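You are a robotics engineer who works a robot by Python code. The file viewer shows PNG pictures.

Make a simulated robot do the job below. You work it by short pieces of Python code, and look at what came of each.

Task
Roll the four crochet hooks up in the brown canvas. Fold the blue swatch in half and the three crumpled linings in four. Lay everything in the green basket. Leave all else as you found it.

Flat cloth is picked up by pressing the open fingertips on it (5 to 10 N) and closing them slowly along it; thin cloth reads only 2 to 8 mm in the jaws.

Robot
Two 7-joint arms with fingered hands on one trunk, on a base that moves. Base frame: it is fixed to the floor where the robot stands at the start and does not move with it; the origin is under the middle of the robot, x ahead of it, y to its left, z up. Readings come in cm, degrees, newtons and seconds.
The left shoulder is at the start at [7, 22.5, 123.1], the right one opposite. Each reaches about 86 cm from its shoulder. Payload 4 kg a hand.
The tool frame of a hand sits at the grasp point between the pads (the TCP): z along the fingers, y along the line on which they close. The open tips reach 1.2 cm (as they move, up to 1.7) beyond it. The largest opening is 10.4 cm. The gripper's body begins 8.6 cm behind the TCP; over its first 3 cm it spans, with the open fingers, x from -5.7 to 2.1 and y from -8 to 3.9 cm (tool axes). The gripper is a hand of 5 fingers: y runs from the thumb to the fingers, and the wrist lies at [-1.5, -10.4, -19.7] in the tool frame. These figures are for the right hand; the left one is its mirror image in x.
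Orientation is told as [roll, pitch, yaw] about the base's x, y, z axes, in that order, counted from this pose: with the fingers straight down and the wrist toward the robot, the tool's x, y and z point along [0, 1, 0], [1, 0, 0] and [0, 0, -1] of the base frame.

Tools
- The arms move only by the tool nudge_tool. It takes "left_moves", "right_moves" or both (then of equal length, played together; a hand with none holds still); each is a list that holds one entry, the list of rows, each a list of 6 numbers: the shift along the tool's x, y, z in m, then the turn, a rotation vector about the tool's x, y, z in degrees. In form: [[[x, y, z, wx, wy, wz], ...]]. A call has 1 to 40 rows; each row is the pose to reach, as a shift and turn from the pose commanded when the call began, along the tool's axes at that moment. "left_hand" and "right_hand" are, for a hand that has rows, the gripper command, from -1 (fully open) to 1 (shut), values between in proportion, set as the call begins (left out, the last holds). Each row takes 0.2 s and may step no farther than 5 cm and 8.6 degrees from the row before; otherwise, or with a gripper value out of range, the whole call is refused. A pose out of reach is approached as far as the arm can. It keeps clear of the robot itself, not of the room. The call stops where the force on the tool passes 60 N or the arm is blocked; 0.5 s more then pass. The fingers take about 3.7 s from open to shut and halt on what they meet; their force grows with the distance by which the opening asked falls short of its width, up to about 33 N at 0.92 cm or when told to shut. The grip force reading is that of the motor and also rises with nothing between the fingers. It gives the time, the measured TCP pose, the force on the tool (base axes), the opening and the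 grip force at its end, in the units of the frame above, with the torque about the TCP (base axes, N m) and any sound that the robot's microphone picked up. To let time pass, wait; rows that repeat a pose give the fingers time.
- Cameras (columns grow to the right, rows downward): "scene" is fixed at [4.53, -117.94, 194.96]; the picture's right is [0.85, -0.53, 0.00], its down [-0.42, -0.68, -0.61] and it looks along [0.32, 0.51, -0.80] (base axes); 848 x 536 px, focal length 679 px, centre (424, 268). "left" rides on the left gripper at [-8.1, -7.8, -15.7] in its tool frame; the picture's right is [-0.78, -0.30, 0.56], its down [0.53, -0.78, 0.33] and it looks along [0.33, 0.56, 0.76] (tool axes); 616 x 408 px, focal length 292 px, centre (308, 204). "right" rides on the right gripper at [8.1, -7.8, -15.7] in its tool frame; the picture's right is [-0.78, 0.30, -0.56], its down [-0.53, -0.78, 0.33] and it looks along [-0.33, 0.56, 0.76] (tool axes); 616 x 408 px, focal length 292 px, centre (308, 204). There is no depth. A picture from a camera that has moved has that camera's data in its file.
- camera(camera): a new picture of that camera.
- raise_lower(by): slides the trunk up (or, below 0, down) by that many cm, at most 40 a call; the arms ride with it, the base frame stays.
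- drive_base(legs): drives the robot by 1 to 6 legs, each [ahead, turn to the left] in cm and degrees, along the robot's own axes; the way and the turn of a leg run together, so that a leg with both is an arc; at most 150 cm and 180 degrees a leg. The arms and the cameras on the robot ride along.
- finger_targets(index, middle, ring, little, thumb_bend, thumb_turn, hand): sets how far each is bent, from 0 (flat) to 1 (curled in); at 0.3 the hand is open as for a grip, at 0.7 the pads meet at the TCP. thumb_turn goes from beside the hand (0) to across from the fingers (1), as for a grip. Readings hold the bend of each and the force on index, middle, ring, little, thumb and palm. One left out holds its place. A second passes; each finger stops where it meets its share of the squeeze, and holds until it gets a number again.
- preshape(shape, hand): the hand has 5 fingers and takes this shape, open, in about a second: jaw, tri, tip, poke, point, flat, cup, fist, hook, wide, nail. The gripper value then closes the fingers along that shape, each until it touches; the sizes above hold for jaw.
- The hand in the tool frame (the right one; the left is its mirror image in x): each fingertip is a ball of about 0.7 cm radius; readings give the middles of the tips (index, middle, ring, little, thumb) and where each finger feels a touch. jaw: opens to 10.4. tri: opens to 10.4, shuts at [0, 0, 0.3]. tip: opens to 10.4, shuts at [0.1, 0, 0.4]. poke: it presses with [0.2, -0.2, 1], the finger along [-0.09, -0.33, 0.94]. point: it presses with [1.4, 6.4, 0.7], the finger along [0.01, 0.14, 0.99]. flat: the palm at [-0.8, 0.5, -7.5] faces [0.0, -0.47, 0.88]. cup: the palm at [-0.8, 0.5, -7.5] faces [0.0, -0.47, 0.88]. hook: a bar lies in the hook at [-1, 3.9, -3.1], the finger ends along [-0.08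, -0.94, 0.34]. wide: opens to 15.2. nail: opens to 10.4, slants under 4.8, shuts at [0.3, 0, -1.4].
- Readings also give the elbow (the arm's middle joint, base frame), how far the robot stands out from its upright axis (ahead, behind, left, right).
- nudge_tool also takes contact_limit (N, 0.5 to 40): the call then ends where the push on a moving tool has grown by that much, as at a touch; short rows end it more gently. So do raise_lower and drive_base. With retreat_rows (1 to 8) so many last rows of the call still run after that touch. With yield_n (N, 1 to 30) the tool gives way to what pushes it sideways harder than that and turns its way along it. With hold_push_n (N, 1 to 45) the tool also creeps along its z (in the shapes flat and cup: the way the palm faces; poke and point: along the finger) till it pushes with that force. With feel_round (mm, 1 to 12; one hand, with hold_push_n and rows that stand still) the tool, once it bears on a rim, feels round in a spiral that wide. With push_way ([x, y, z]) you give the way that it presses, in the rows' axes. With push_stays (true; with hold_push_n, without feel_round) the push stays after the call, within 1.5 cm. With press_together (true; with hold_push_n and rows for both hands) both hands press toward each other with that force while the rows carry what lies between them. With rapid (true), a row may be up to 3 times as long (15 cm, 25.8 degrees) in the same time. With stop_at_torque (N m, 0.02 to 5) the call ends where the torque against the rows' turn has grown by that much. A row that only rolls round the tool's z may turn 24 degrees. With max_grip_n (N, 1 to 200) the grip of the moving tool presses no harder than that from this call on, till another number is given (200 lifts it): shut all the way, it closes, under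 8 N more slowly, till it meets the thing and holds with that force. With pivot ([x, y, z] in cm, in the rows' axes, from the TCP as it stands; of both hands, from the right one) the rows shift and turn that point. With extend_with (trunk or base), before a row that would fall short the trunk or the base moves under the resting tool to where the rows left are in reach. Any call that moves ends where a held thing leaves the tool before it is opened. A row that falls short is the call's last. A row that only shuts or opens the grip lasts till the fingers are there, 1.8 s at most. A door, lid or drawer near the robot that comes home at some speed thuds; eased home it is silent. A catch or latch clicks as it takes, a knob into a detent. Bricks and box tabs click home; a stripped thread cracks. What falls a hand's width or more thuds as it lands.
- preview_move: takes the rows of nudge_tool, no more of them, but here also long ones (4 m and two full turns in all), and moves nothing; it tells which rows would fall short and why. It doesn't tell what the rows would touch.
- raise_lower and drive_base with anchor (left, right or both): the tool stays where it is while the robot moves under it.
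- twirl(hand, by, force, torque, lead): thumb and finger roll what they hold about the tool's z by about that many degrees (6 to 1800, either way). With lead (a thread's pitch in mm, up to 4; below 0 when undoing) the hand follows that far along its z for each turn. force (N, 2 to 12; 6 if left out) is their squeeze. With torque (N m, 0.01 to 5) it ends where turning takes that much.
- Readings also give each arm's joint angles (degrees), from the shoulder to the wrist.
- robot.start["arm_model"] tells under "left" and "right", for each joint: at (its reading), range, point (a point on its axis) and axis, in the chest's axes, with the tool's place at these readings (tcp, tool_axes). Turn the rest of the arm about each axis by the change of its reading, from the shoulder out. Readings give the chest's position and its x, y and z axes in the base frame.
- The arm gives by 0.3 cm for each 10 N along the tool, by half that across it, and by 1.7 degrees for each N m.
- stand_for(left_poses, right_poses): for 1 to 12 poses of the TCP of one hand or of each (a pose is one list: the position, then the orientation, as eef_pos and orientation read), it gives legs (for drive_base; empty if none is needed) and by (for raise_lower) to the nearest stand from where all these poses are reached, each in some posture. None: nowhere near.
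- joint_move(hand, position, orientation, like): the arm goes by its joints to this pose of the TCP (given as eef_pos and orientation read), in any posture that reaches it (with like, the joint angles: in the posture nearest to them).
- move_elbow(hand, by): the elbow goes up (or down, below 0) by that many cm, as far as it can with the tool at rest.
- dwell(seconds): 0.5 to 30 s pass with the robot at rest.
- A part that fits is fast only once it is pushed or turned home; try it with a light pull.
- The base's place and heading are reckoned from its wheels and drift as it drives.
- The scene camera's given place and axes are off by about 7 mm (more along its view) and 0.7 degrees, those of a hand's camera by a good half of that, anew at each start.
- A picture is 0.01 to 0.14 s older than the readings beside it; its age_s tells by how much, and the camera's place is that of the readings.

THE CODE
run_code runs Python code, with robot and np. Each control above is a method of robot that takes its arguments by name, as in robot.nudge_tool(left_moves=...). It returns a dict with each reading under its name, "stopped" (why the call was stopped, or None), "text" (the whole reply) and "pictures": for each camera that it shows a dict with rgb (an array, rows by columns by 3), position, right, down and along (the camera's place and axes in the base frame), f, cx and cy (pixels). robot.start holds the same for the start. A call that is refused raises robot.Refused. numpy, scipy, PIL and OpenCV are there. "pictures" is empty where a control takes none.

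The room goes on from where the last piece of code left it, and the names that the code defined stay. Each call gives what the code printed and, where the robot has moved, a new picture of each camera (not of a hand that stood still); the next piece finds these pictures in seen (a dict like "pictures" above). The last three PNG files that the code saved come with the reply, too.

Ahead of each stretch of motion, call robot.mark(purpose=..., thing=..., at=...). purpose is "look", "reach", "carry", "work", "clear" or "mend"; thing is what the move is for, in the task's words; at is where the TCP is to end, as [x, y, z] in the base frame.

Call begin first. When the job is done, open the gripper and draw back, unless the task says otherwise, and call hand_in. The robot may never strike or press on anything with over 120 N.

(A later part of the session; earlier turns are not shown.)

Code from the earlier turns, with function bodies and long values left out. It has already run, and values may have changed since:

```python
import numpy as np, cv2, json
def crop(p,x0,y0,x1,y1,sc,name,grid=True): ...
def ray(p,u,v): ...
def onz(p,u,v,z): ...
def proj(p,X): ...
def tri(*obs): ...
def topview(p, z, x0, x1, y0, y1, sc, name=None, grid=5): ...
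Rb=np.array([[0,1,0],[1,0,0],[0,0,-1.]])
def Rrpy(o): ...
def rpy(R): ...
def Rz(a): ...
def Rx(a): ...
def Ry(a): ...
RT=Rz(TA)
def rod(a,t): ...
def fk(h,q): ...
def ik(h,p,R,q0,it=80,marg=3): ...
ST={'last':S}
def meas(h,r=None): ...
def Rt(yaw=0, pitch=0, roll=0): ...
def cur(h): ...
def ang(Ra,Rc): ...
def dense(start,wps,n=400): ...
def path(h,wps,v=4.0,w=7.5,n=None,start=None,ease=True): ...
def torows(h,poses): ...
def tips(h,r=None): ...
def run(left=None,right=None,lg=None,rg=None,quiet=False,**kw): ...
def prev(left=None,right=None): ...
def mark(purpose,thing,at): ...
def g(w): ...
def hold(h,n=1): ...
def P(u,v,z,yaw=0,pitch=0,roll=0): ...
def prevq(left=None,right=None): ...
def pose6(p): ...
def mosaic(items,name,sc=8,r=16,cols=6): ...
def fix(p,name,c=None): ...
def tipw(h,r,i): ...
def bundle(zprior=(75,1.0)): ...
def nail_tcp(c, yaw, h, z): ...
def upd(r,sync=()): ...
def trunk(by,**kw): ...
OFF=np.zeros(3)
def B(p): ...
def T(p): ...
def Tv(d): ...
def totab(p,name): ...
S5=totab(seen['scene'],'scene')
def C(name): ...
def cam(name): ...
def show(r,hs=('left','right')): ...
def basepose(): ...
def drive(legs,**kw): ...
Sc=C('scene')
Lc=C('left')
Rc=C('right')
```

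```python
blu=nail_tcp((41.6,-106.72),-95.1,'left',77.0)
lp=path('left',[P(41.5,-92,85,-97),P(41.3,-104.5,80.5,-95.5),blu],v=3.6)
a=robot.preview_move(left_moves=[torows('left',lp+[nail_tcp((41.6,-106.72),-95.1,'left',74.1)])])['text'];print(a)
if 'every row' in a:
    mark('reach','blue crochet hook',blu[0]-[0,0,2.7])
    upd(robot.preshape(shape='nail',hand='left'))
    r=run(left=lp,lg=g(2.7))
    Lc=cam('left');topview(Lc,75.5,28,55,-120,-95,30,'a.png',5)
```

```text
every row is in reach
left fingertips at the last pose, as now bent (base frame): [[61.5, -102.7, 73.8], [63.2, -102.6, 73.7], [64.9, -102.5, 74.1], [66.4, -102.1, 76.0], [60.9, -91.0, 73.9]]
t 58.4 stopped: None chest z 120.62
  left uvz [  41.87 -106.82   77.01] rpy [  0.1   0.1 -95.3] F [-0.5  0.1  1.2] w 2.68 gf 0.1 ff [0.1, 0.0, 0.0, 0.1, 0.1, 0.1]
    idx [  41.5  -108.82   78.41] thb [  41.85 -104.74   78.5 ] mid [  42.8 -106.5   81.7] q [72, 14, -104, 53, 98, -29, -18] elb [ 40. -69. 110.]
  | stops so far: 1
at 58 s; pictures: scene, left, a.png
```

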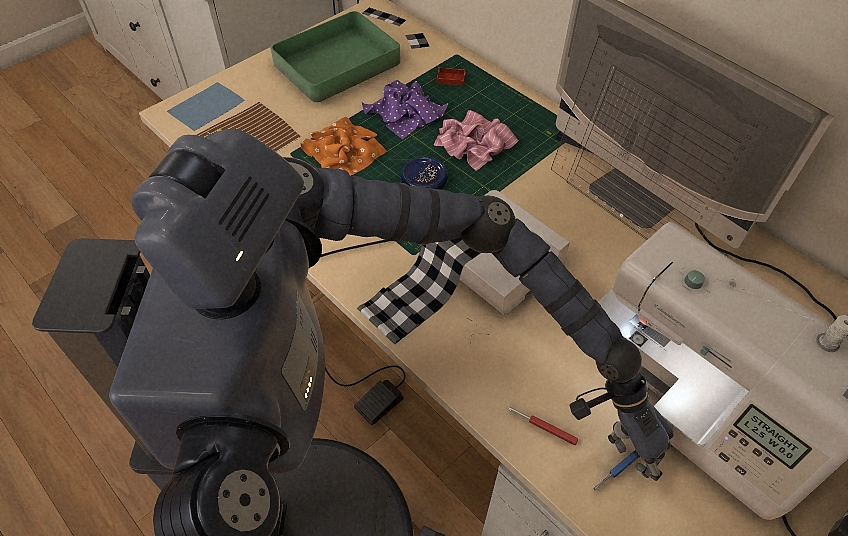

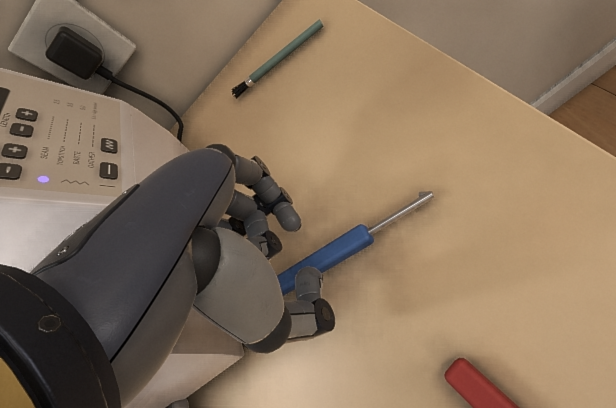

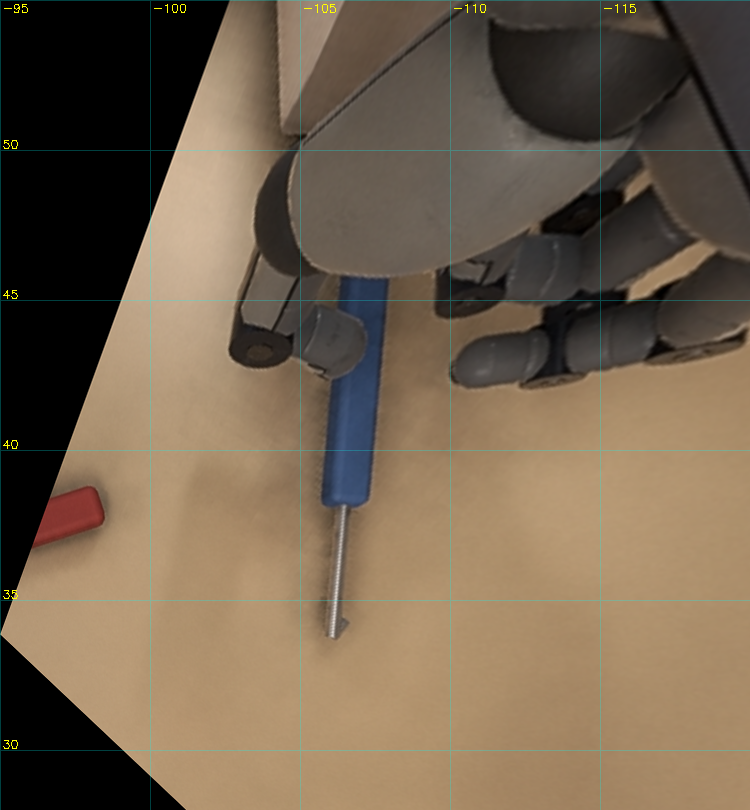

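```python
def nailpick(h,c,yaw):
    t=nail_tcp(c,yaw,h,74.15)
    ps=path(h,[(t[0]+[0,0,0.35],t[1])],v=1.3)
    run(**{h:ps},quiet=True)
    r=run(**{h:[t]*3},hold_push_n=5)
    if max(r[h+'_finger forces'][0],r[h+'_finger forces'][4])>0.4:
        return run(**{h:hold(h,2),h[0]+'g':1},hold_push_n=4,max_grip_n=6)
r=nailpick('left',(41.6,-106.8),-95.3)
red=nail_tcp((36.45,-92.7),18.7,'right',77.0)
if r and 0.7<r['left_width']<1.4:
    p0,R0c=cur('left');lift=[(p0+[0,0,0.8*k],R0c) for k in(1,2,3)]
    lp=lift+path('left',[P(39,-100,82,-95),P(40,-80,89,-85),P(43,-62,90,-72)],start=lift[-1],v=4.4)
    rp=hold('right',7)+path('right',[P(24,-100,85,8),P(34.5,-93.5,80.5,17),red],v=3.5)
    prevq(left=lp,right=rp+[nail_tcp((36.45,-92.7),18.7,'right',74.1)]*0 if len(lp)==len(rp) else None);prevq(right=rp+[nail_tcp((36.45,-92.7),18.7,'right',74.1)]);print(len(lp),len(rp))
```

```text
t 61.1 stopped: None chest z 120.83
  left uvz [  41.93 -106.95   74.26] rpy [  0.2  -0.2 -95.2] F [ 1.9 -1.8  5.4] w 2.75 gf 0.1 ff [3.7, 0.1, 0.0, 0.1, 1.7, 0.0]
    idx [  41.57 -108.93   75.67] thb [  41.91 -104.86   75.74] mid [  42.8 -106.6   79. ] q [68, 11, -102, 46, 102, -28, -25] elb [ 39. -70. 108.]
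  | left_touch: [[-0.64, 1.61, -0.73], -, -, -, [-0.09, -2.17, -0.8]] | stops so far: 1
t 63.0 stopped: None chest z 120.83
  left uvz [  41.93 -106.96   74.29] rpy [  0.2  -0.2 -95.2] F [ 2.5 -2.   3.9] w 0.99 gf 5.9 ff [9.0, 0.0, 0.0, 0.1, 5.1, 0.0]
    idx [  41.4  -107.95   75.74] thb [  41.75 -105.61   75.76] mid [  42.7 -106.6   79.6] q [68, 12, -102, 46, 101, -28, -25] elb [ 39. -69. 108.]
  | left_touch: [[-0.44, 0.84, -0.99], -, -, -, [-0.25, -0.64, -1.39]] | stops so far: 1
every row is in reach
every row is in reach
17 20
at 63 s; pictures: scene, left
```

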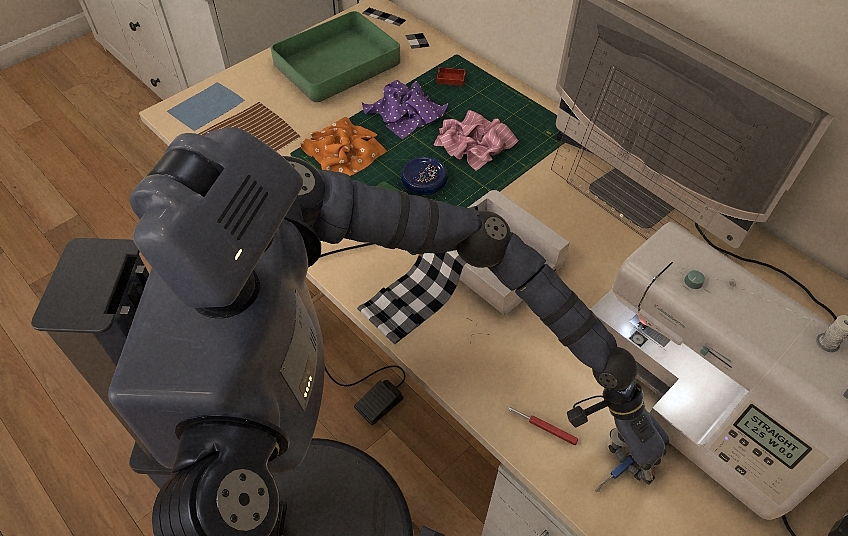

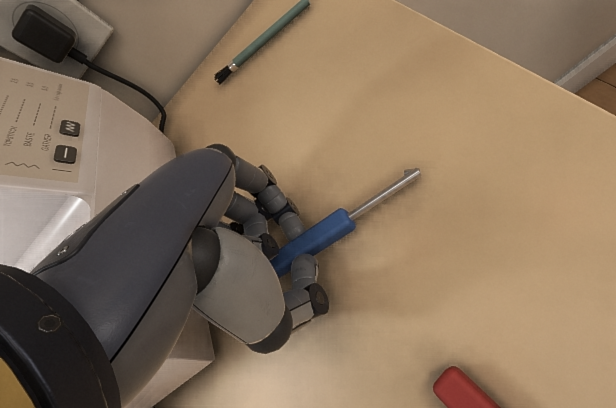

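```python
mark('reach','red crochet hook',red[0]-[0,0,2.7])
r=run(left=lp,right=rp)
Rc=cam('right');topview(Rc,75.5,25,48,-105,-80,30,'a.png',5)
```

```text
t 67.5 stopped: None chest z 120.76
  left uvz [ 43.03 -61.85  89.75] rpy [ -0.1  -0.1 -72. ] F [1.3 0.2 0.9] w 0.9 gf 5.6 ff [5.1, 0.1, 0.0, 0.0, 4.8, 0.0]
    idx [ 42.93 -62.97  91.2 ] thb [ 42.32 -60.61  91.23] mid [ 43.7 -61.3  95.5] q [93, 106, -118, 132, 70, -35, 4] elb [ 31. -24. 120.]
  right uvz [ 36.61 -92.93  77.01] rpy [-0.1  0.  18.5] F [ 0.9 -0.8  1.6] w 2.68 gf 0.2 ff [0.0, 0.1, 0.0, 0.0, 0.0, 0.1]
    idx [ 38.5  -91.89  78.43] thb [ 34.47 -93.47  78.58] mid [ 36.6 -93.8  81.7] q [54, 12, -80, 77, 55, -46, 1] elb [  -2. -106.  102.]
  | left_touch: [[-0.19, 0.47, -1.24], -, -, -, [-0.15, -0.75, -1.43]] | stops so far: 1
at 68 s; pictures: scene, right, left, a.png
```

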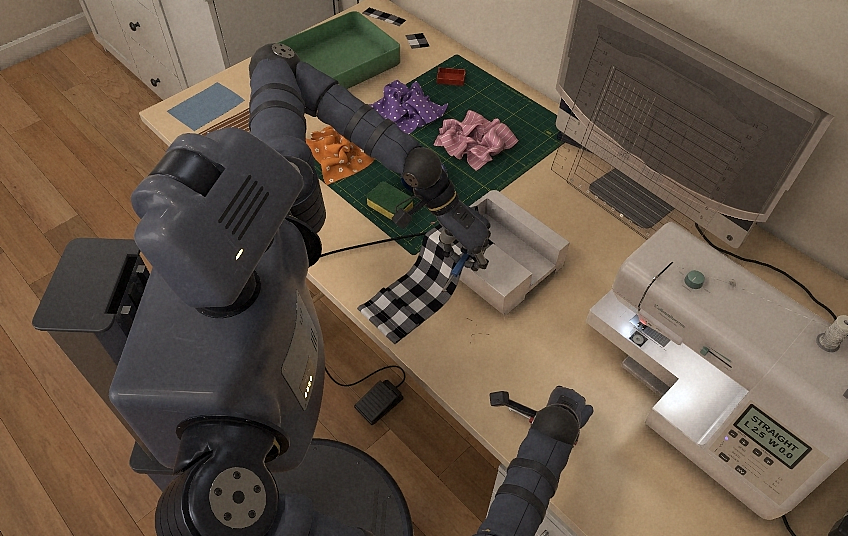

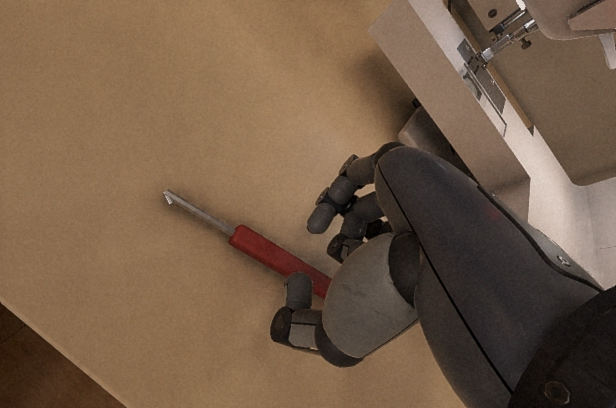

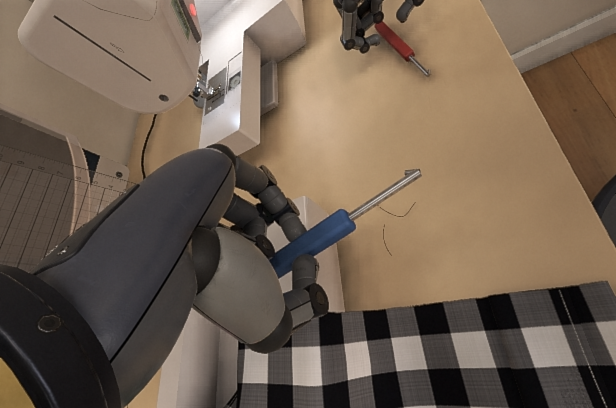

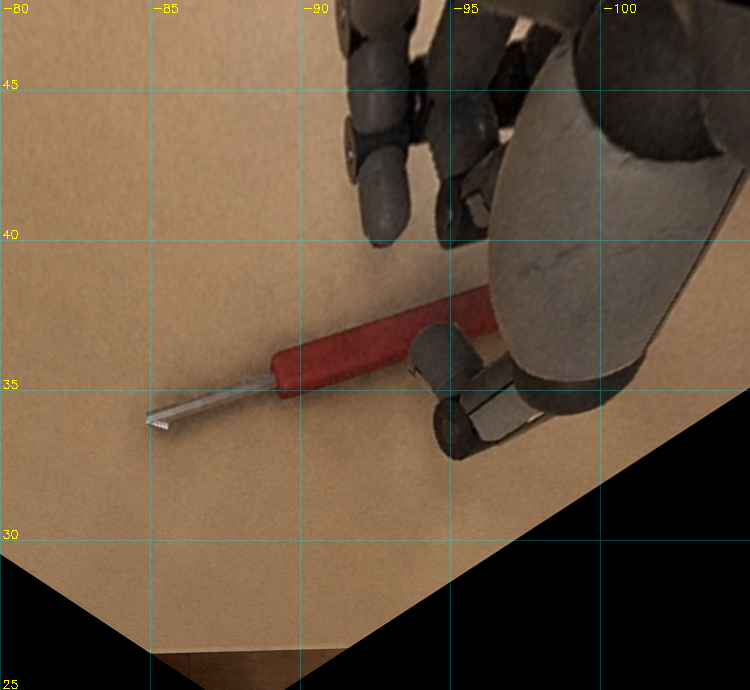

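```python
r=nailpick('right',(36.5,-92.7),18.5)
if r and 0.7<r['right_width']<1.4:
    mark('carry','red and blue crochet hooks',[39,-8,86])
    p0,R0c=cur('right');lift=[(p0+[0,0,0.8*k],R0c) for k in(1,2,3)]
    (bu,bv),hd=basepose();tp_=np.array([bu,bv,0])+Rz(hd)@np.array([43,-14,86])
    rp=lift+path('right',[P(32,-95,82,10),P(*tp_,hd+20)],start=lift[-1],v=4)
    r=run(right=rp)
    if 0.7<r['right_width']<1.4 and not r['stopped']:
        r=drive([[0,-47],[-74,0],[0,91.5]])
```

```text
t 69.5 stopped: None chest z 120.77
  right uvz [ 36.77 -92.92  74.28] rpy [-0.1 -0.2 18.4] F [ 0.5 -0.6  6. ] w 2.75 gf 0.0 ff [3.1, 0.1, 0.0, 0.0, 0.7, 0.0]
    idx [ 38.58 -92.07  75.74] thb [ 34.62 -93.45  75.84] mid [ 36.7 -93.8  78.9] q [52, 11, -81, 72, 54, -42, -2] elb [  -2. -105.  101.]
  | left_touch: [[-0.21, 0.51, -1.24], -, -, -, [-0.2, -0.8, -1.33]] | right_touch: [[0.67, 1.61, -0.71], -, -, -, [0.17, -2.21, -0.73]] | stops so far: 1
t 71.4 stopped: None chest z 120.76
  right uvz [ 36.74 -93.01  74.32] rpy [-0.1 -0.1 18.4] F [-0.1 -0.8  4.5] w 0.92 gf 6.0 ff [7.6, 0.1, 0.1, 0.0, 5.0, 0.0]
    idx [ 37.71 -92.29  75.75] thb [ 35.39 -93.15  75.71] mid [ 36.7 -93.9  79.7] q [52, 11, -81, 72, 54, -43, -2] elb [  -2. -105.  101.]
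  | left_touch: [[-0.21, 0.43, -1.21], -, -, -, [-0.23, -0.82, -1.39]] | right_touch: [[0.4, 0.93, -1.12], -, -, -, [0.14, -0.73, -1.38]] | stops so far: 1
t 74.4 stopped: None chest z 120.85
  right uvz [  13.89 -102.93   85.95] rpy [  0.   -0.2 -24.6] F [ 0.5 -0.4  0.7] w 0.86 gf 5.9 ff [4.9, 0.0, 0.0, 0.1, 4.8, 0.1]
    idx [  14.87 -103.04   87.41] thb [  12.65 -102.23   87.47] mid [  13.4 -103.6   91.9] q [39, 53, -66, 130, 26, -71, 54] elb [ -25. -112.  105.]
  | left_touch: [[-0.16, 0.52, -1.23], -, -, -, [-0.21, -0.83, -1.33]] | right_touch: [[0.23, 0.53, -1.21], -, -, -, [0.2, -0.81, -1.38]] | stops so far: 1
t 84.3 stopped: None chest z 120.85
  left uvz [26.89 47.17 89.75] rpy [ -0.2  -0.1 -25.4] F [ 0.4  0.1 -0.7] w 0.9 gf 5.8 ff [4.8, 0.0, 0.1, 0.1, 4.9, 0.1]
    idx [27.58 46.42 91.21] thb [25.51 47.5  91.23] mid [27.  48.  95.5] q [92, 106, -118, 132, 70, -35, 4] elb [ -9.  65. 120.]
  right uvz [36.7  -2.21 85.9 ] rpy [-0.1 -0.1 22. ] F [ 0.5 -0.6  0.7] w 0.88 gf 6.1 ff [5.0, 0.0, 0.0, 0.0, 5.0, 0.0]
    idx [37.46 -1.57 87.36] thb [35.31 -2.44 87.42] mid [36.9 -3.  91.8] q [39, 52, -66, 130, 26, -71, 54] elb [ 16. -37. 105.]
  | left_touch: [[-0.23, 0.51, -1.24], -, -, -, [-0.23, -0.79, -1.37]] | right_touch: [[0.18, 0.54, -1.22], -, -, -, [0.19, -0.77, -1.46]] | stops so far: 1
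base (array([-6.91, 10.09]), np.float64(2.1))
at 84 s; pictures: scene, right, left
```

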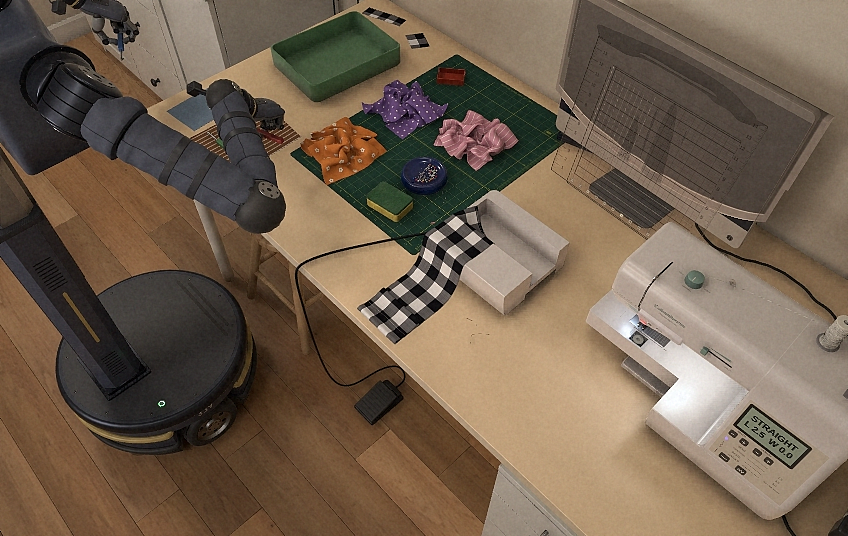

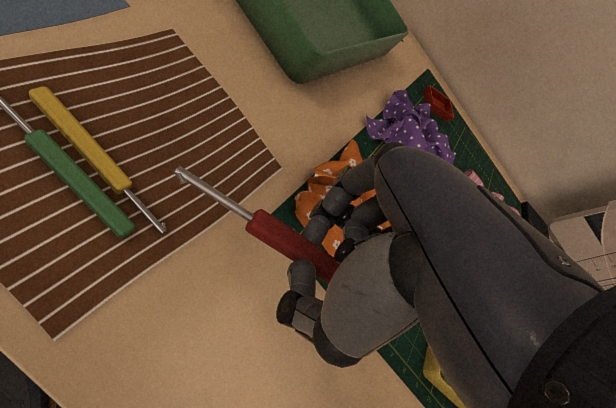

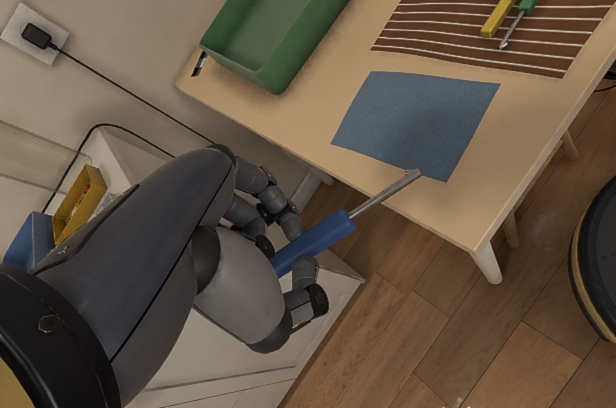

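```python
def rereg(pairs):
    """pairs: (measured in current table frame, true)"""
    global RT,OFF
    A=np.array([p[0][:2] for p in pairs]);Bq=np.array([p[1][:2] for p in pairs]);a=A-A.mean(0);b=Bq-Bq.mean(0)
    th=np.degrees(np.arctan2((a[:,0]*b[:,1]-a[:,1]*b[:,0]).sum(),(a*b).sum()))
    Rm=Rz(th);t=np.r_[Bq.mean(0),0]-Rm@np.r_[A.mean(0),0]
    print('turn',round(th,2),'shift at centre',(Bq.mean(0)-A.mean(0)).round(2),'res',((A@Rm[:2,:2].T+t[:2])-Bq).round(2).tolist())
    RT=RT@Rm.T;OFF=OFF-RT@t
Lc=C('left');Rc=C('right')
pairs=[(onz(Lc,447.5,182,75.05),(27.84,35.13)),(onz(Lc,500.5,84,75.05),(29.3,23.43)),(onz(Lc,371,71,75.05),(45.93,25.32)),(onz(Lc,331,144.5,75.05),(44.5,37.02)),(onz(Lc,563,78,75.1),(24.74,21.82)),(onz(Lc,370,49,75.1),(48.67,22.25)),
(onz(Rc,282,168,75.1),(48.8,3.5)),(onz(Rc,173,29,75.1),(48.67,22.25)),(onz(Rc,129,8,75.05),(45.93,25.32))]
for a,b in pairs:print(a[:2].round(2),b)
rereg(pairs);print(basepose())
Lc=C('left');Rc=C('right')
topview(Rc,75.7,22,52,-2,25,30,'a.png',5)
print('near right corner',onz(Rc,54,341,75.1))
print('green',[onz(Rc,u,v,75.7).round(2) for u,v in[(31,134),(128,232)]],'yellow',[onz(Rc,u,v,75.7).round(2) for u,v in[(37,92),(125,188),(166,230)]])
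```

```text
[28.2  35.14] (27.84, 35.13)
[29.8  23.57] (29.3, 23.43)
[46.45 25.47] (45.93, 25.32)
[44.68 37.24] (44.5, 37.02)
[25.18 21.82] (24.74, 21.82)
[49.14 22.27] (48.67, 22.25)
[49.4   3.53] (48.8, 3.5)
[49.16 22.46] (48.67, 22.25)
[46.29 25.45] (45.93, 25.32)
turn -0.39 shift at centre [-0.43 -0.1 ] res [[-0.0, -0.0], [0.06, 0.12], [0.09, 0.01], [-0.16, 0.09], [-0.01, 0.0], [0.03, -0.14], [0.02, -0.13], [0.04, 0.05], [-0.07, -0.01]]
(array([-7.44, 10.32]), np.float64(1.71))
near right corner [25.00309299  2.92782086 75.1       ]
green [array([31.62, 15.69, 75.7 ]), array([32.17,  6.22, 75.7 ])] yellow [array([33.78, 18.6 , 75.7 ]), array([34.09,  9.28, 75.7 ]), array([34.38,  4.75, 75.7 ])]
at 84 s; pictures: a.png
```

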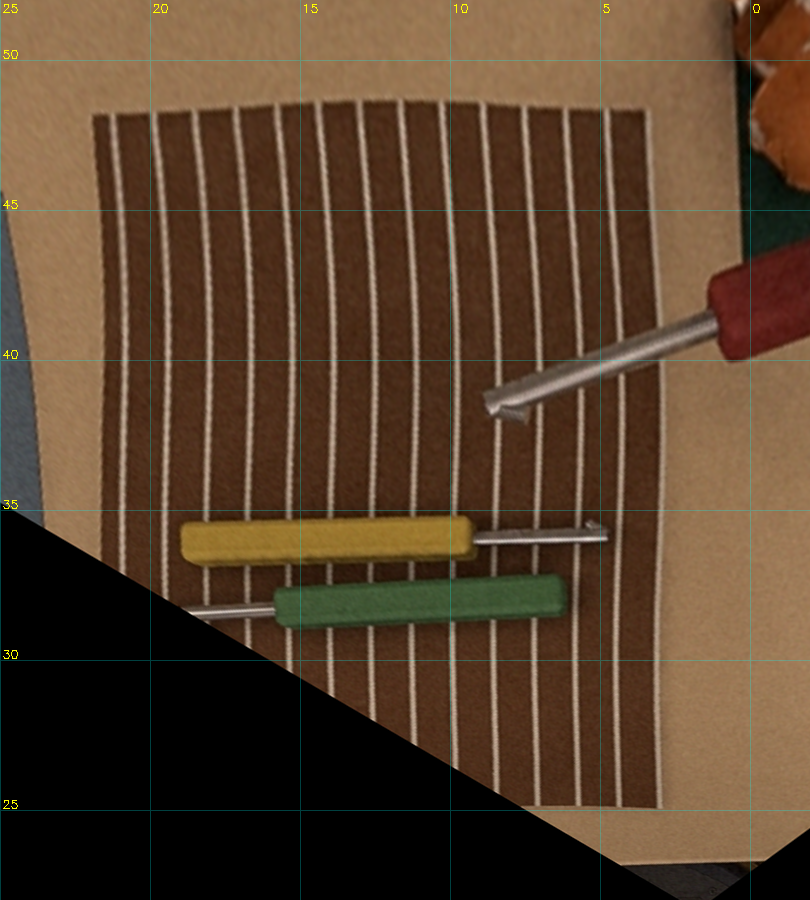

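```python
t=nail_tcp((32.05,12.0),2.5,'right',75.6)
mark('carry','red crochet hook',t[0])
rp=path('right',[P(33,9.5,80,6),(t[0]+[0,0,1.2],t[1])],v=3)
rp+=[(t[0]+[0,0,0.6],t[1]),(t[0]+[0,0,0.2],t[1]),t]
lp=path('left',[P(31,37,85,-14)],n=len(rp))
r=run(right=rp,left=lp)
```

```text
t 86.7 stopped: None chest z 120.85
  left uvz [31.04 36.96 84.97] rpy [ -0.1   0.2 -14. ] F [-0.6  0.5  0.3] w 0.9 gf 6.3 ff [4.8, 0.0, 0.1, 0.0, 4.8, 0.1]
    idx [31.86 36.36 86.43] thb [29.62 37.01 86.46] mid [31.  37.8 90.7] q [81, 77, -119, 135, 21, -47, 72] elb [  7.  65. 119.]
  right uvz [32.16 11.72 75.64] rpy [-0.2  0.   2.5] F [0.4 0.1 1.3] w 0.88 gf 6.0 ff [5.0, 0.0, 0.0, 0.0, 4.9, 0.0]
    idx [33.09 12.07 77.1 ] thb [30.77 11.97 77.16] mid [32.1 11.  81.6] q [29, 20, -78, 111, -4, -90, 78] elb [ 17. -21.  93.]
  | left_touch: [[-0.24, 0.51, -1.19], -, -, -, [-0.19, -0.81, -1.38]] | right_touch: [[0.16, 0.46, -1.23], -, -, -, [0.18, -0.8, -1.42]] | stops so far: 1
at 87 s; pictures: scene, right, left
```

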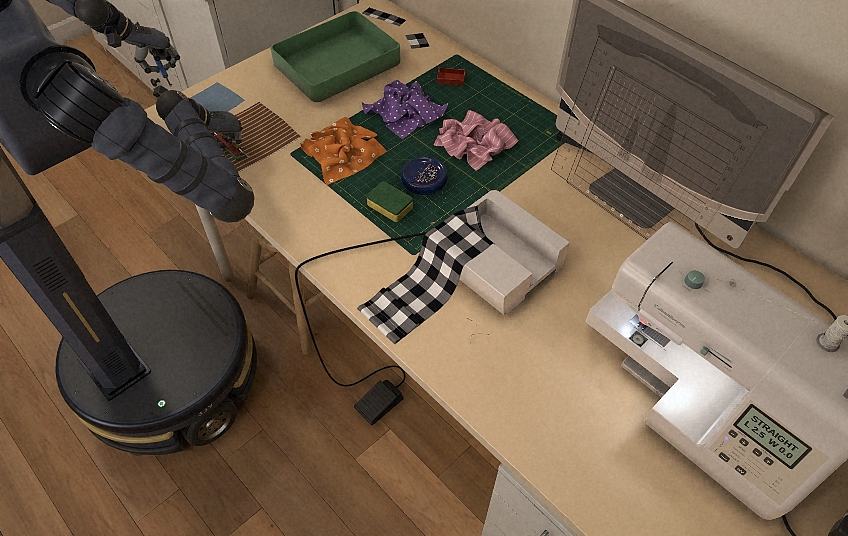

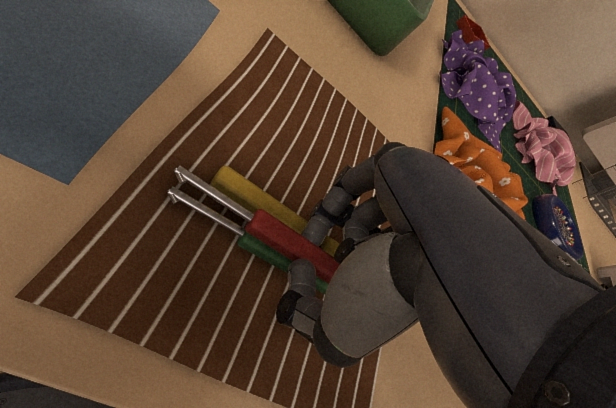

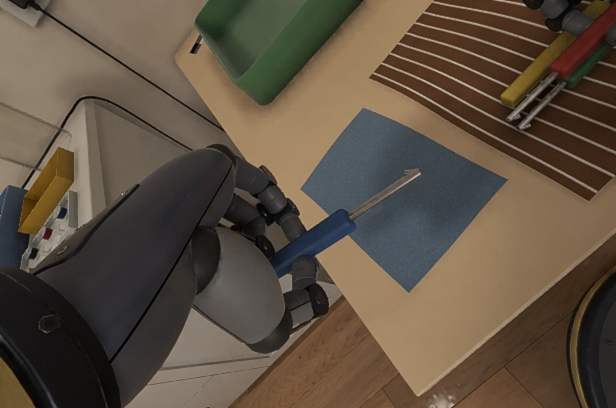

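```python
mark('clear','red crochet hook',[30,-12,83])
r=run(right=hold('right',1),rg=g(1.9),quiet=True)
t=nail_tcp((34.15,12.7),1.5,'left',76.7)
mark('carry','blue crochet hook',t[0])
rp=path('right',[P(32.1,11.2,79,3),P(31,0,82,8),P(30,-13,83,15)],n=11)
lp=hold('left',3)+path('left',[P(33.6,17,80.5,-1),t],n=12)
r=run(right=rp,left=lp)
Lc=cam('left');topview(Lc,76.6,22,45,-2,25,30,'a.png',5)
```

```text
t 91.4 stopped: None chest z 120.81
  left uvz [34.23 12.95 76.66] rpy [-0.1 -0.1  1.4] F [1.3 0.7 2. ] w 0.9 gf 5.6 ff [5.1, 0.1, 0.0, 0.0, 5.9, 0.1]
    idx [35.18 12.59 78.12] thb [32.85 12.62 78.14] mid [33.9 13.7 82.4] q [63, 20, -110, 111, 17, -84, 107] elb [ 27.  44. 106.]
  right uvz [ 30.05 -13.04  83.02] rpy [ 0.  -0.2 15.1] F [-0.4  0.2  0.5] w 1.89 gf 0.1 ff [0.0, 0.0, 0.1, 0.1, 0.0, 0.0]
    idx [ 31.6  -12.28  84.42] thb [ 28.35 -13.22  84.55] mid [ 29.9 -13.9  87.7] q [26, 76, -67, 137, 16, -54, 66] elb [  6. -43. 112.]
  | left_touch: [[-0.18, 0.55, -1.21], -, -, -, [-0.22, -0.9, -1.33]] | stops so far: 1
at 92 s; pictures: scene, right, left, a.png
```

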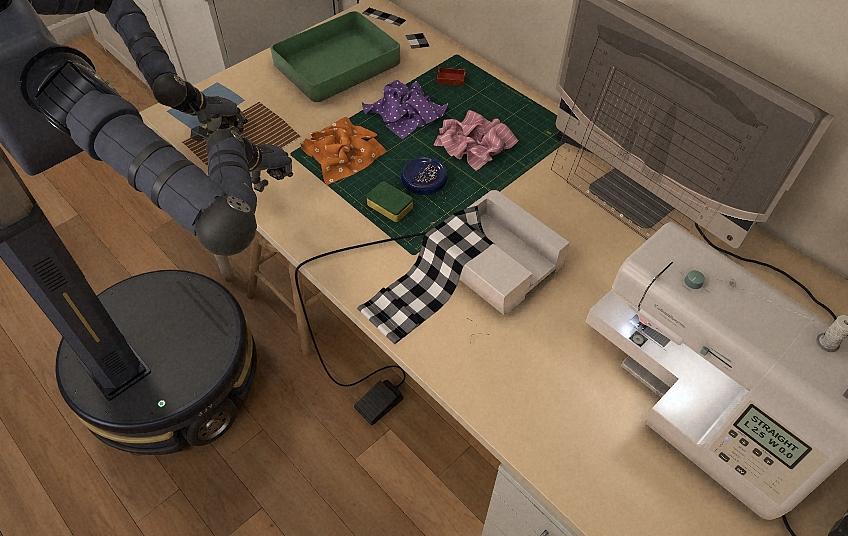

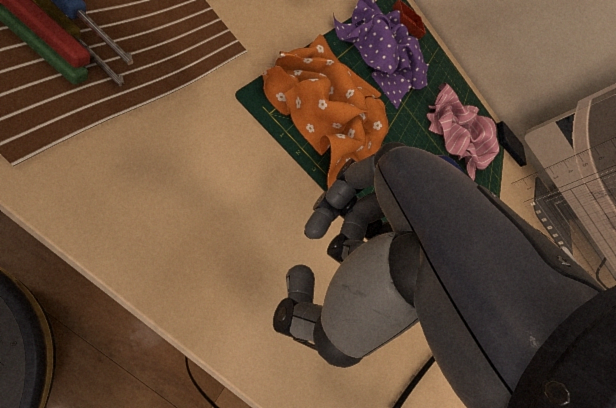

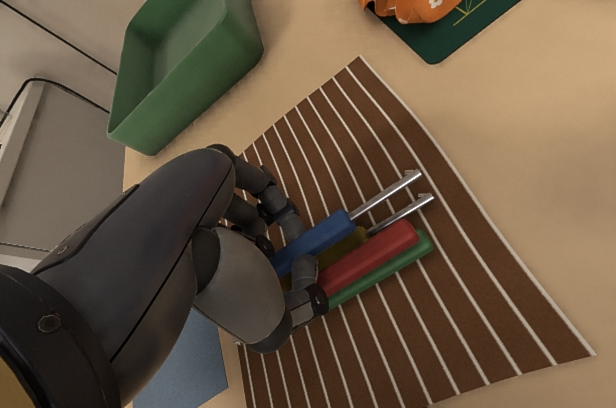

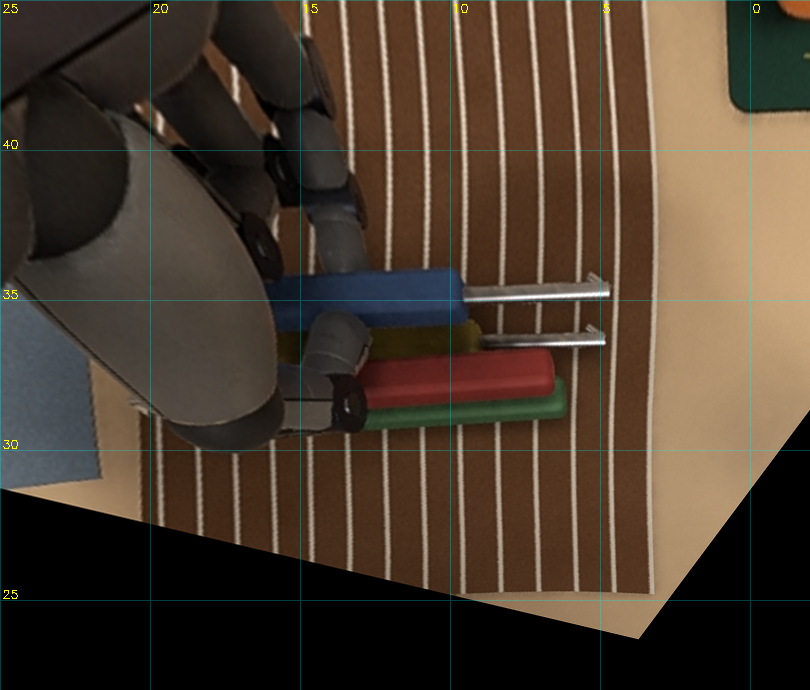

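```python
mark('clear','blue crochet hook',[29,23,82])
r=run(left=[P(34.1,12.95,76.65,1.5)],lg=g(1.8),quiet=True)
def RR(h,yaw=0,out=0,pitch=0):
    """yaw: fingers turned inward; out: hand leans outward; pitch: hand leans away from the robot"""
    s=1 if h=='right' else -1
    return Ry(pitch)@Rz(s*yaw)@Rx(s*out)@Rb
lp=path('left',[P(34,13.2,80,1.5),(np.array([29,21.5,82]),RR('left',8,15))],v=3)
rp=path('right',[(np.array([29,1.5,82]),RR('right',8,15))],n=len(lp))
r=run(left=lp,right=rp,quiet=True)
for h in('left','right'):
    r=upd(robot.preshape(shape='tip',hand=h));print(h,r[h+'_fingertips'],r[h+'_bend'],r[h+'_width'])
show(r)
```

```text
left [[-0.05, 5.65, 0.3], [0.78, -0.38, -4.77], [2.48, -0.71, -5.57], [3.71, -0.83, -6.15], [-0.14, -5.88, 0.17]] [0.32, 0.93, 0.95, 0.96, 0.34, 0.97] 9.22
right [[-0.04, 5.7, 0.28], [-0.8, -0.31, -4.79], [-2.46, -0.65, -5.7], [-3.58, -0.8, -6.13], [0.04, -5.69, 0.16]] [0.32, 0.93, 0.95, 0.96, 0.35, 0.98] 9.2
t 96.7 stopped: None chest z 120.87
  left uvz [29.03 21.45 82.03] rpy [-14.9   0.1  -8.1] F [ 1.   0.4 -1. ] w 10.41 gf 0.0 ff [0.1, 0.1, 0.1, 0.1, 0.1, 0.0]
    idx [34.91 20.51 81.84] thb [23.22 22.21 81.87] mid [28.9 23.5 86.4] q [65, 52, -112, 134, 8, -60, 104] elb [ 18.  59. 111.]
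  right uvz [29.02  1.46 82.  ] rpy [15.  -0.1  7.9] F [ 0.5 -1.7 -1.2] w 9.2 gf 0.0 ff [0.0, 0.1, 0.0, 0.0, 0.0, 0.1]
    idx [34.66  2.28 81.73] thb [23.37  0.76 81.85] mid [29.  -0.6 86.4] q [24, 52, -69, 135, 8, -67, 79] elb [ 11. -36. 101.]
  | stops so far: 1
at 97 s; pictures: scene, right, left
```

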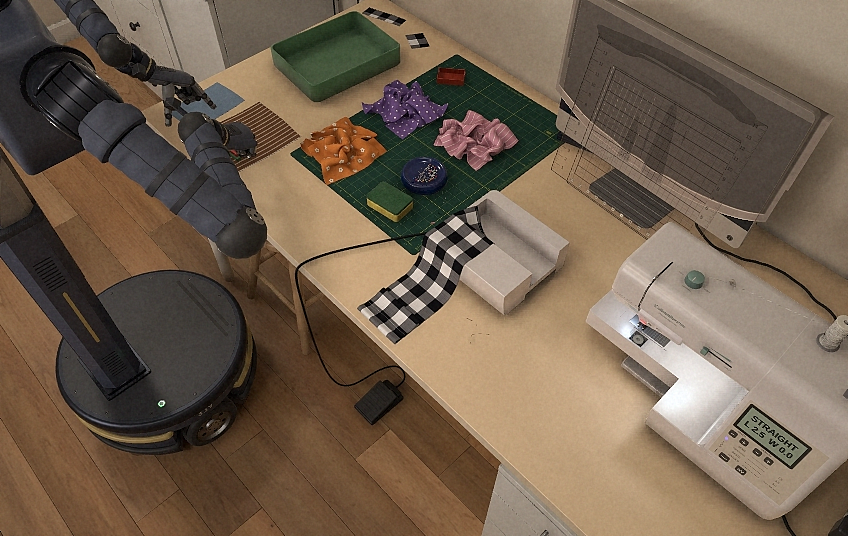

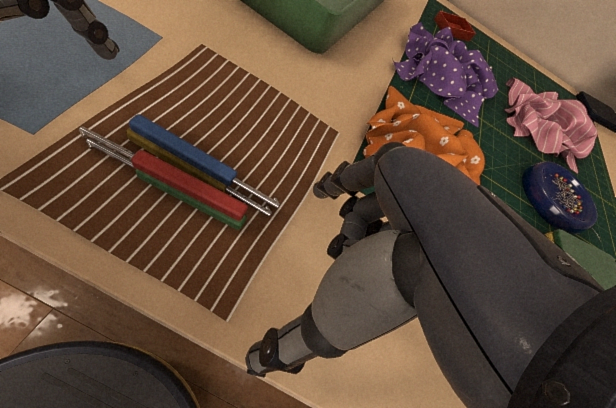

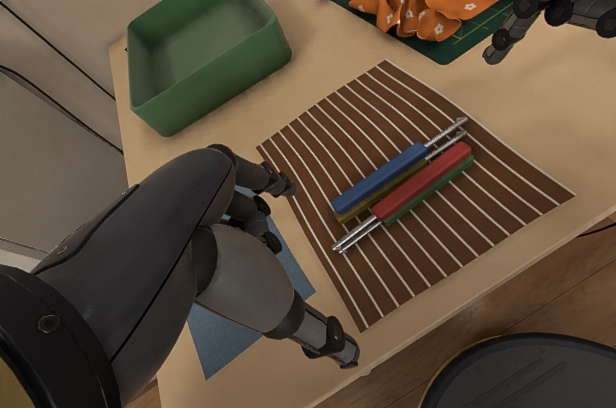

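```python
def W(u,v,z,h,yaw=0,out=0,pitch=0): return (np.array([u,v,z],float),RR(h,yaw,out,pitch))
tl=W(27.5,19.0,78.0,'left',3,18);tr=W(27.5,5.7,78.0,'right',3,18)
mark('reach','near edge of the brown canvas',[27.5,5.7,76.3])
lp=path('left',[W(27.5,19.6,80.5,'left',4,17),tl],n=12);rp=path('right',[W(27.5,4.8,80.5,'right',4,17),tr],n=12)
prevq(left=lp,right=rp)
r=run(left=lp,right=rp,lg=g(2.7),rg=g(2.7),max_grip_n=200)
print(r['left_fingertips'],r['right_fingertips'])
```

```text
every row is in reach
t 99.8 stopped: None chest z 120.77
  left uvz [27.51 18.87 77.96] rpy [-17.9  -0.2  -3. ] F [1.  1.3 1.7] w 2.42 gf 0.0 ff [0.0, 0.0, 0.1, 0.0, 0.0, 0.0]
    idx [29.5  18.6  77.62] thb [25.43 18.89 77.57] mid [27.2 21.1 82.3] q [56, 46, -112, 129, -3, -64, 113] elb [ 18.  56. 107.]
  right uvz [27.52  5.66 77.98] rpy [17.8 -0.1  2.9] F [-0.4 -0.3 -0.7] w 2.64 gf 0.1 ff [0.0, 0.0, 0.0, 0.1, 0.0, 0.0]
    idx [29.52  5.82 77.64] thb [25.42  5.57 77.69] mid [27.4  3.4 82.2] q [18, 42, -72, 129, -4, -69, 86] elb [ 10. -32.  97.]
  | stops so far: 1
[[-0.06, 2.0, 0.38], [0.78, -0.38, -4.77], [2.48, -0.71, -5.57], [3.59, -0.83, -6.18], [0.03, -2.08, 0.39]] [[-0.05, 2.01, 0.34], [-0.8, -0.27, -4.72], [-2.51, -0.67, -5.55], [-3.65, -0.83, -6.19], [-0.07, -2.1, 0.28]]
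at 100 s; pictures: scene, right, left
```

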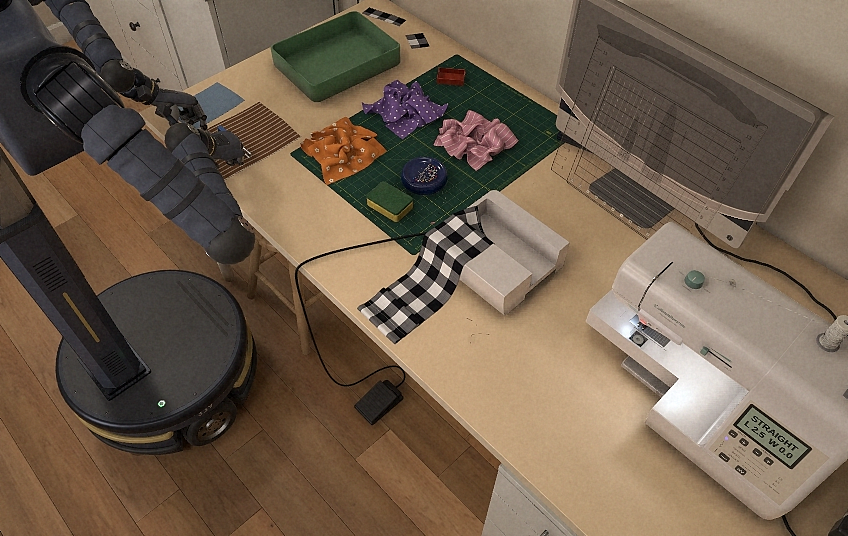

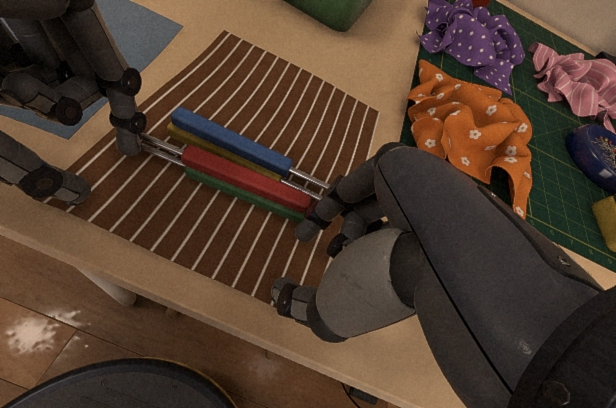

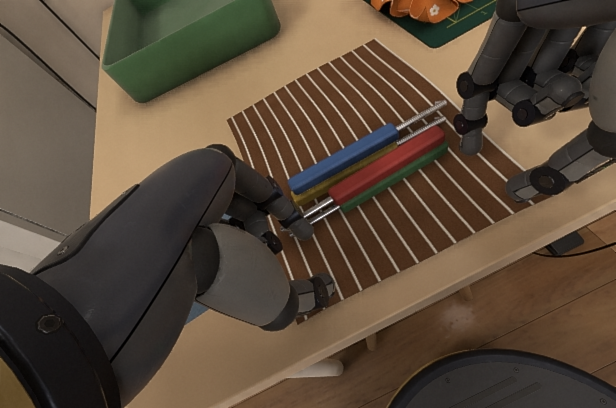

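```python
tl=W(27.3,19.0,76.3,'left',3,18);tr=W(27.45,5.4,76.3,'right',3,18)
r=run(left=path('left',[tl],n=2),right=path('right',[tr],n=2),quiet=True)
r=run(left=[tl]*4,right=[tr]*4,hold_push_n=6)
mark('work','brown canvas',[27.45,5.4,76.3])
r=run(left=hold('left',8),right=hold('right',8),lg=1,rg=1,hold_push_n=6,max_grip_n=7.5)
```

```text
t 101.9 stopped: None chest z 120.93
  left uvz [27.31 18.88 76.26] rpy [-17.9  -0.3  -3. ] F [1.2 2.  6.1] w 2.62 gf 0.2 ff [0.6, 0.0, 0.0, 0.1, 1.7, 0.0]
    idx [29.3  18.61 75.93] thb [25.23 18.9  75.87] mid [27.  21.1 80.6] q [54, 45, -113, 126, -5, -62, 115] elb [ 18.  56. 106.]
  right uvz [27.41  5.44 76.26] rpy [17.8  0.   3. ] F [ 0.3 -1.5  3.9] w 2.75 gf 0.1 ff [0.0, 0.1, 0.1, 0.0, 1.1, 0.1]
    idx [29.45  5.63 75.92] thb [25.32  5.35 75.97] mid [27.3  3.2 80.5] q [17, 42, -72, 126, -5, -66, 87] elb [  9. -33.  97.]
  | left_touch: [[0.54, 2.11, 1.21], -, -, -, [0.59, -2.33, 1.08]] | right_touch: [-, -, -, -, [-0.62, -2.32, 1.13]] | stops so far: 1
t 105.4 stopped: None chest z 120.93
  left uvz [27.21 18.77 76.33] rpy [-18.   -0.1  -3.1] F [0.1 0.9 7.7] w 0.0 gf 7.5 ff [0.0, 0.0, 0.0, 0.0, 0.0, 0.0]
    idx [27.64 18.45 76.08] thb [26.58 18.69 75.95] mid [27.1 21.4 81.7] q [54, 45, -113, 126, -5, -62, 115] elb [ 18.  56. 106.]
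  right uvz [27.36  5.49 76.29] rpy [18.   0.   3.1] F [ 0.  -1.9  6.5] w 0.0 gf 7.8 ff [0.0, 0.0, 0.0, 0.0, 4.1, 0.0]
    idx [27.46  5.88 76.07] thb [26.25  5.66 75.92] mid [27.2  2.9 81.6] q [17, 42, -72, 126, -5, -65, 87] elb [  9. -33.  97.]
  | right_touch: [-, -, -, -, [-0.51, -1.29, 1.26]] | stops so far: 1
at 106 s; pictures: scene, right, left
```

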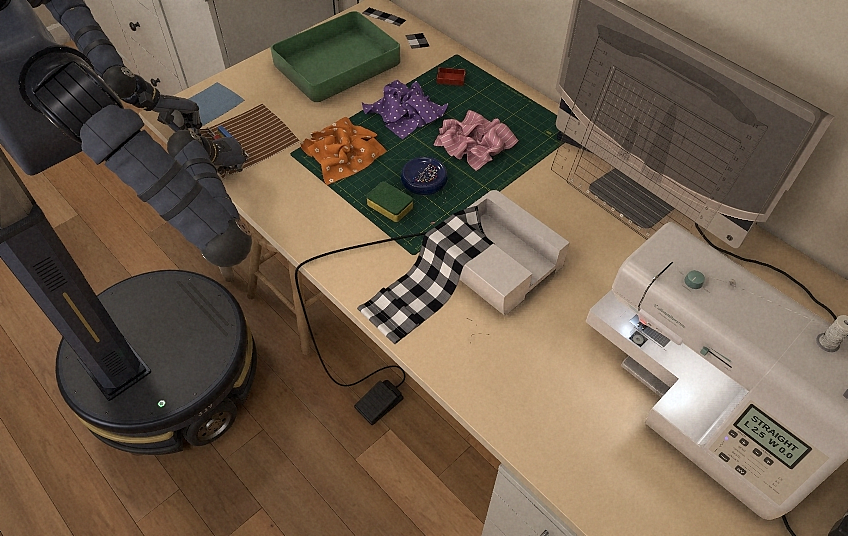

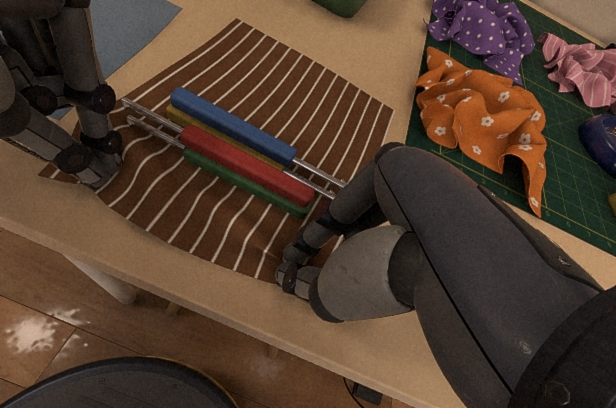

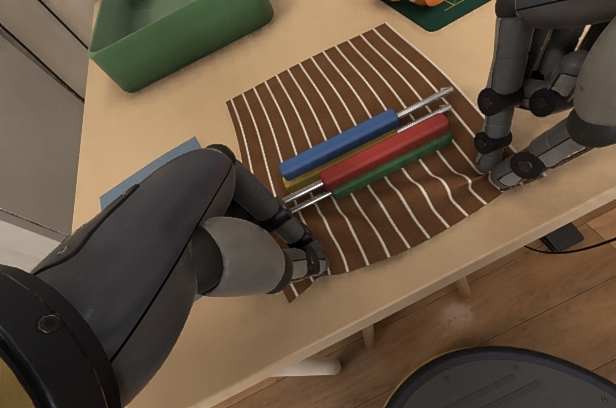

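```python
def zoom(p,x0,y0,x1,y1,sc,name,gain=1.6):
    im=np.clip((p['rgb']/255.)**0.8*255*gain*0.75,0,255).astype('u1');crop(im,x0,y0,x1,y1,sc,name)
zoom(seen['right'],20,90,200,230,6,'a.png');zoom(seen['left'],400,100,580,240,6,'b.png')
print(r['text'])
```

```text
t: 105.4
left_eef_pos: [23.59, 23.72, 76.33]
left_orientation: [-18.0, -0.1, 8.3]
left_ft_force: [-0.1, 0.9, 7.7]
left_mean force: [-0.06, 0.25, 5.9]
left_ft_torque: [-0.14, 0.33, -0.06]
left_width: 0.0
left_gripper_force: 7.5
left_shape: tip
left_bend: [0.69, 1.0, 1.0, 1.0, 0.7, 1.0]
left_finger forces: [0.0, 0.0, 0.0, 0.0, 0.0, 0.0]
left_fingertips: [[-0.21, 0.44, 0.33], [0.8, -0.24, -5.94], [2.5, -0.37, -6.64], [3.7, -0.55, -7.01], [0.01, -0.63, 0.39]]
left_joint angles: [54.2, 45.2, -112.8, 126.2, -5.0, -62.1, 114.7]
left_elbow: [7.3, 58.2, 105.9]
right_eef_pos: [26.36, 10.73, 76.29]
right_orientation: [18.0, 0.0, 14.5]
right_ft_force: [0.4, -1.9, 6.5]
right_mean force: [-0.11, -1.31, 6.05]
right_ft_torque: [0.02, 0.15, 0.08]
right_width: 0.0
right_gripper_force: 7.8
right_shape: tip
right_bend: [0.7, 1.0, 1.0, 1.0, 0.7, 1.0]
right_finger forces: [0.0, 0.0, 0.0, 0.0, 4.1, 0.0]
right_fingertips: [[0.3, 0.12, 0.33], [-0.82, -0.26, -5.9], [-2.47, -0.51, -6.45], [-3.74, -0.5, -7.0], [0.11, -1.1, 0.42]]
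right_touch: [-, -, -, -, [-0.51, -1.29, 1.26]]
right_joint angles: [16.9, 42.4, -72.0, 126.0, -5.3, -65.4, 87.1]
right_elbow: [16.1, -30.1, 96.6]
left joints allow a turn about the tool's z of: [330.0, -100.0]
right joints allow a turn about the tool's z of: [70.0, -340.0]
trunk travel left (down, up): [-70.4, 23.6]
robot x, y, heading: [-8.71, 8.59, 13.0]
stands out: [39.0, 27.0, 52.0, 51.0]
chest position: [-8.54, 8.69, 120.93]
chest axes: [[0.9739, 0.2269, 0.0012], [-0.2269, 0.9739, 0.0002], [-0.0011, -0.0005, 1.0]]
stops so far: 1
at 106 s; pictures: a.png, b.png
```

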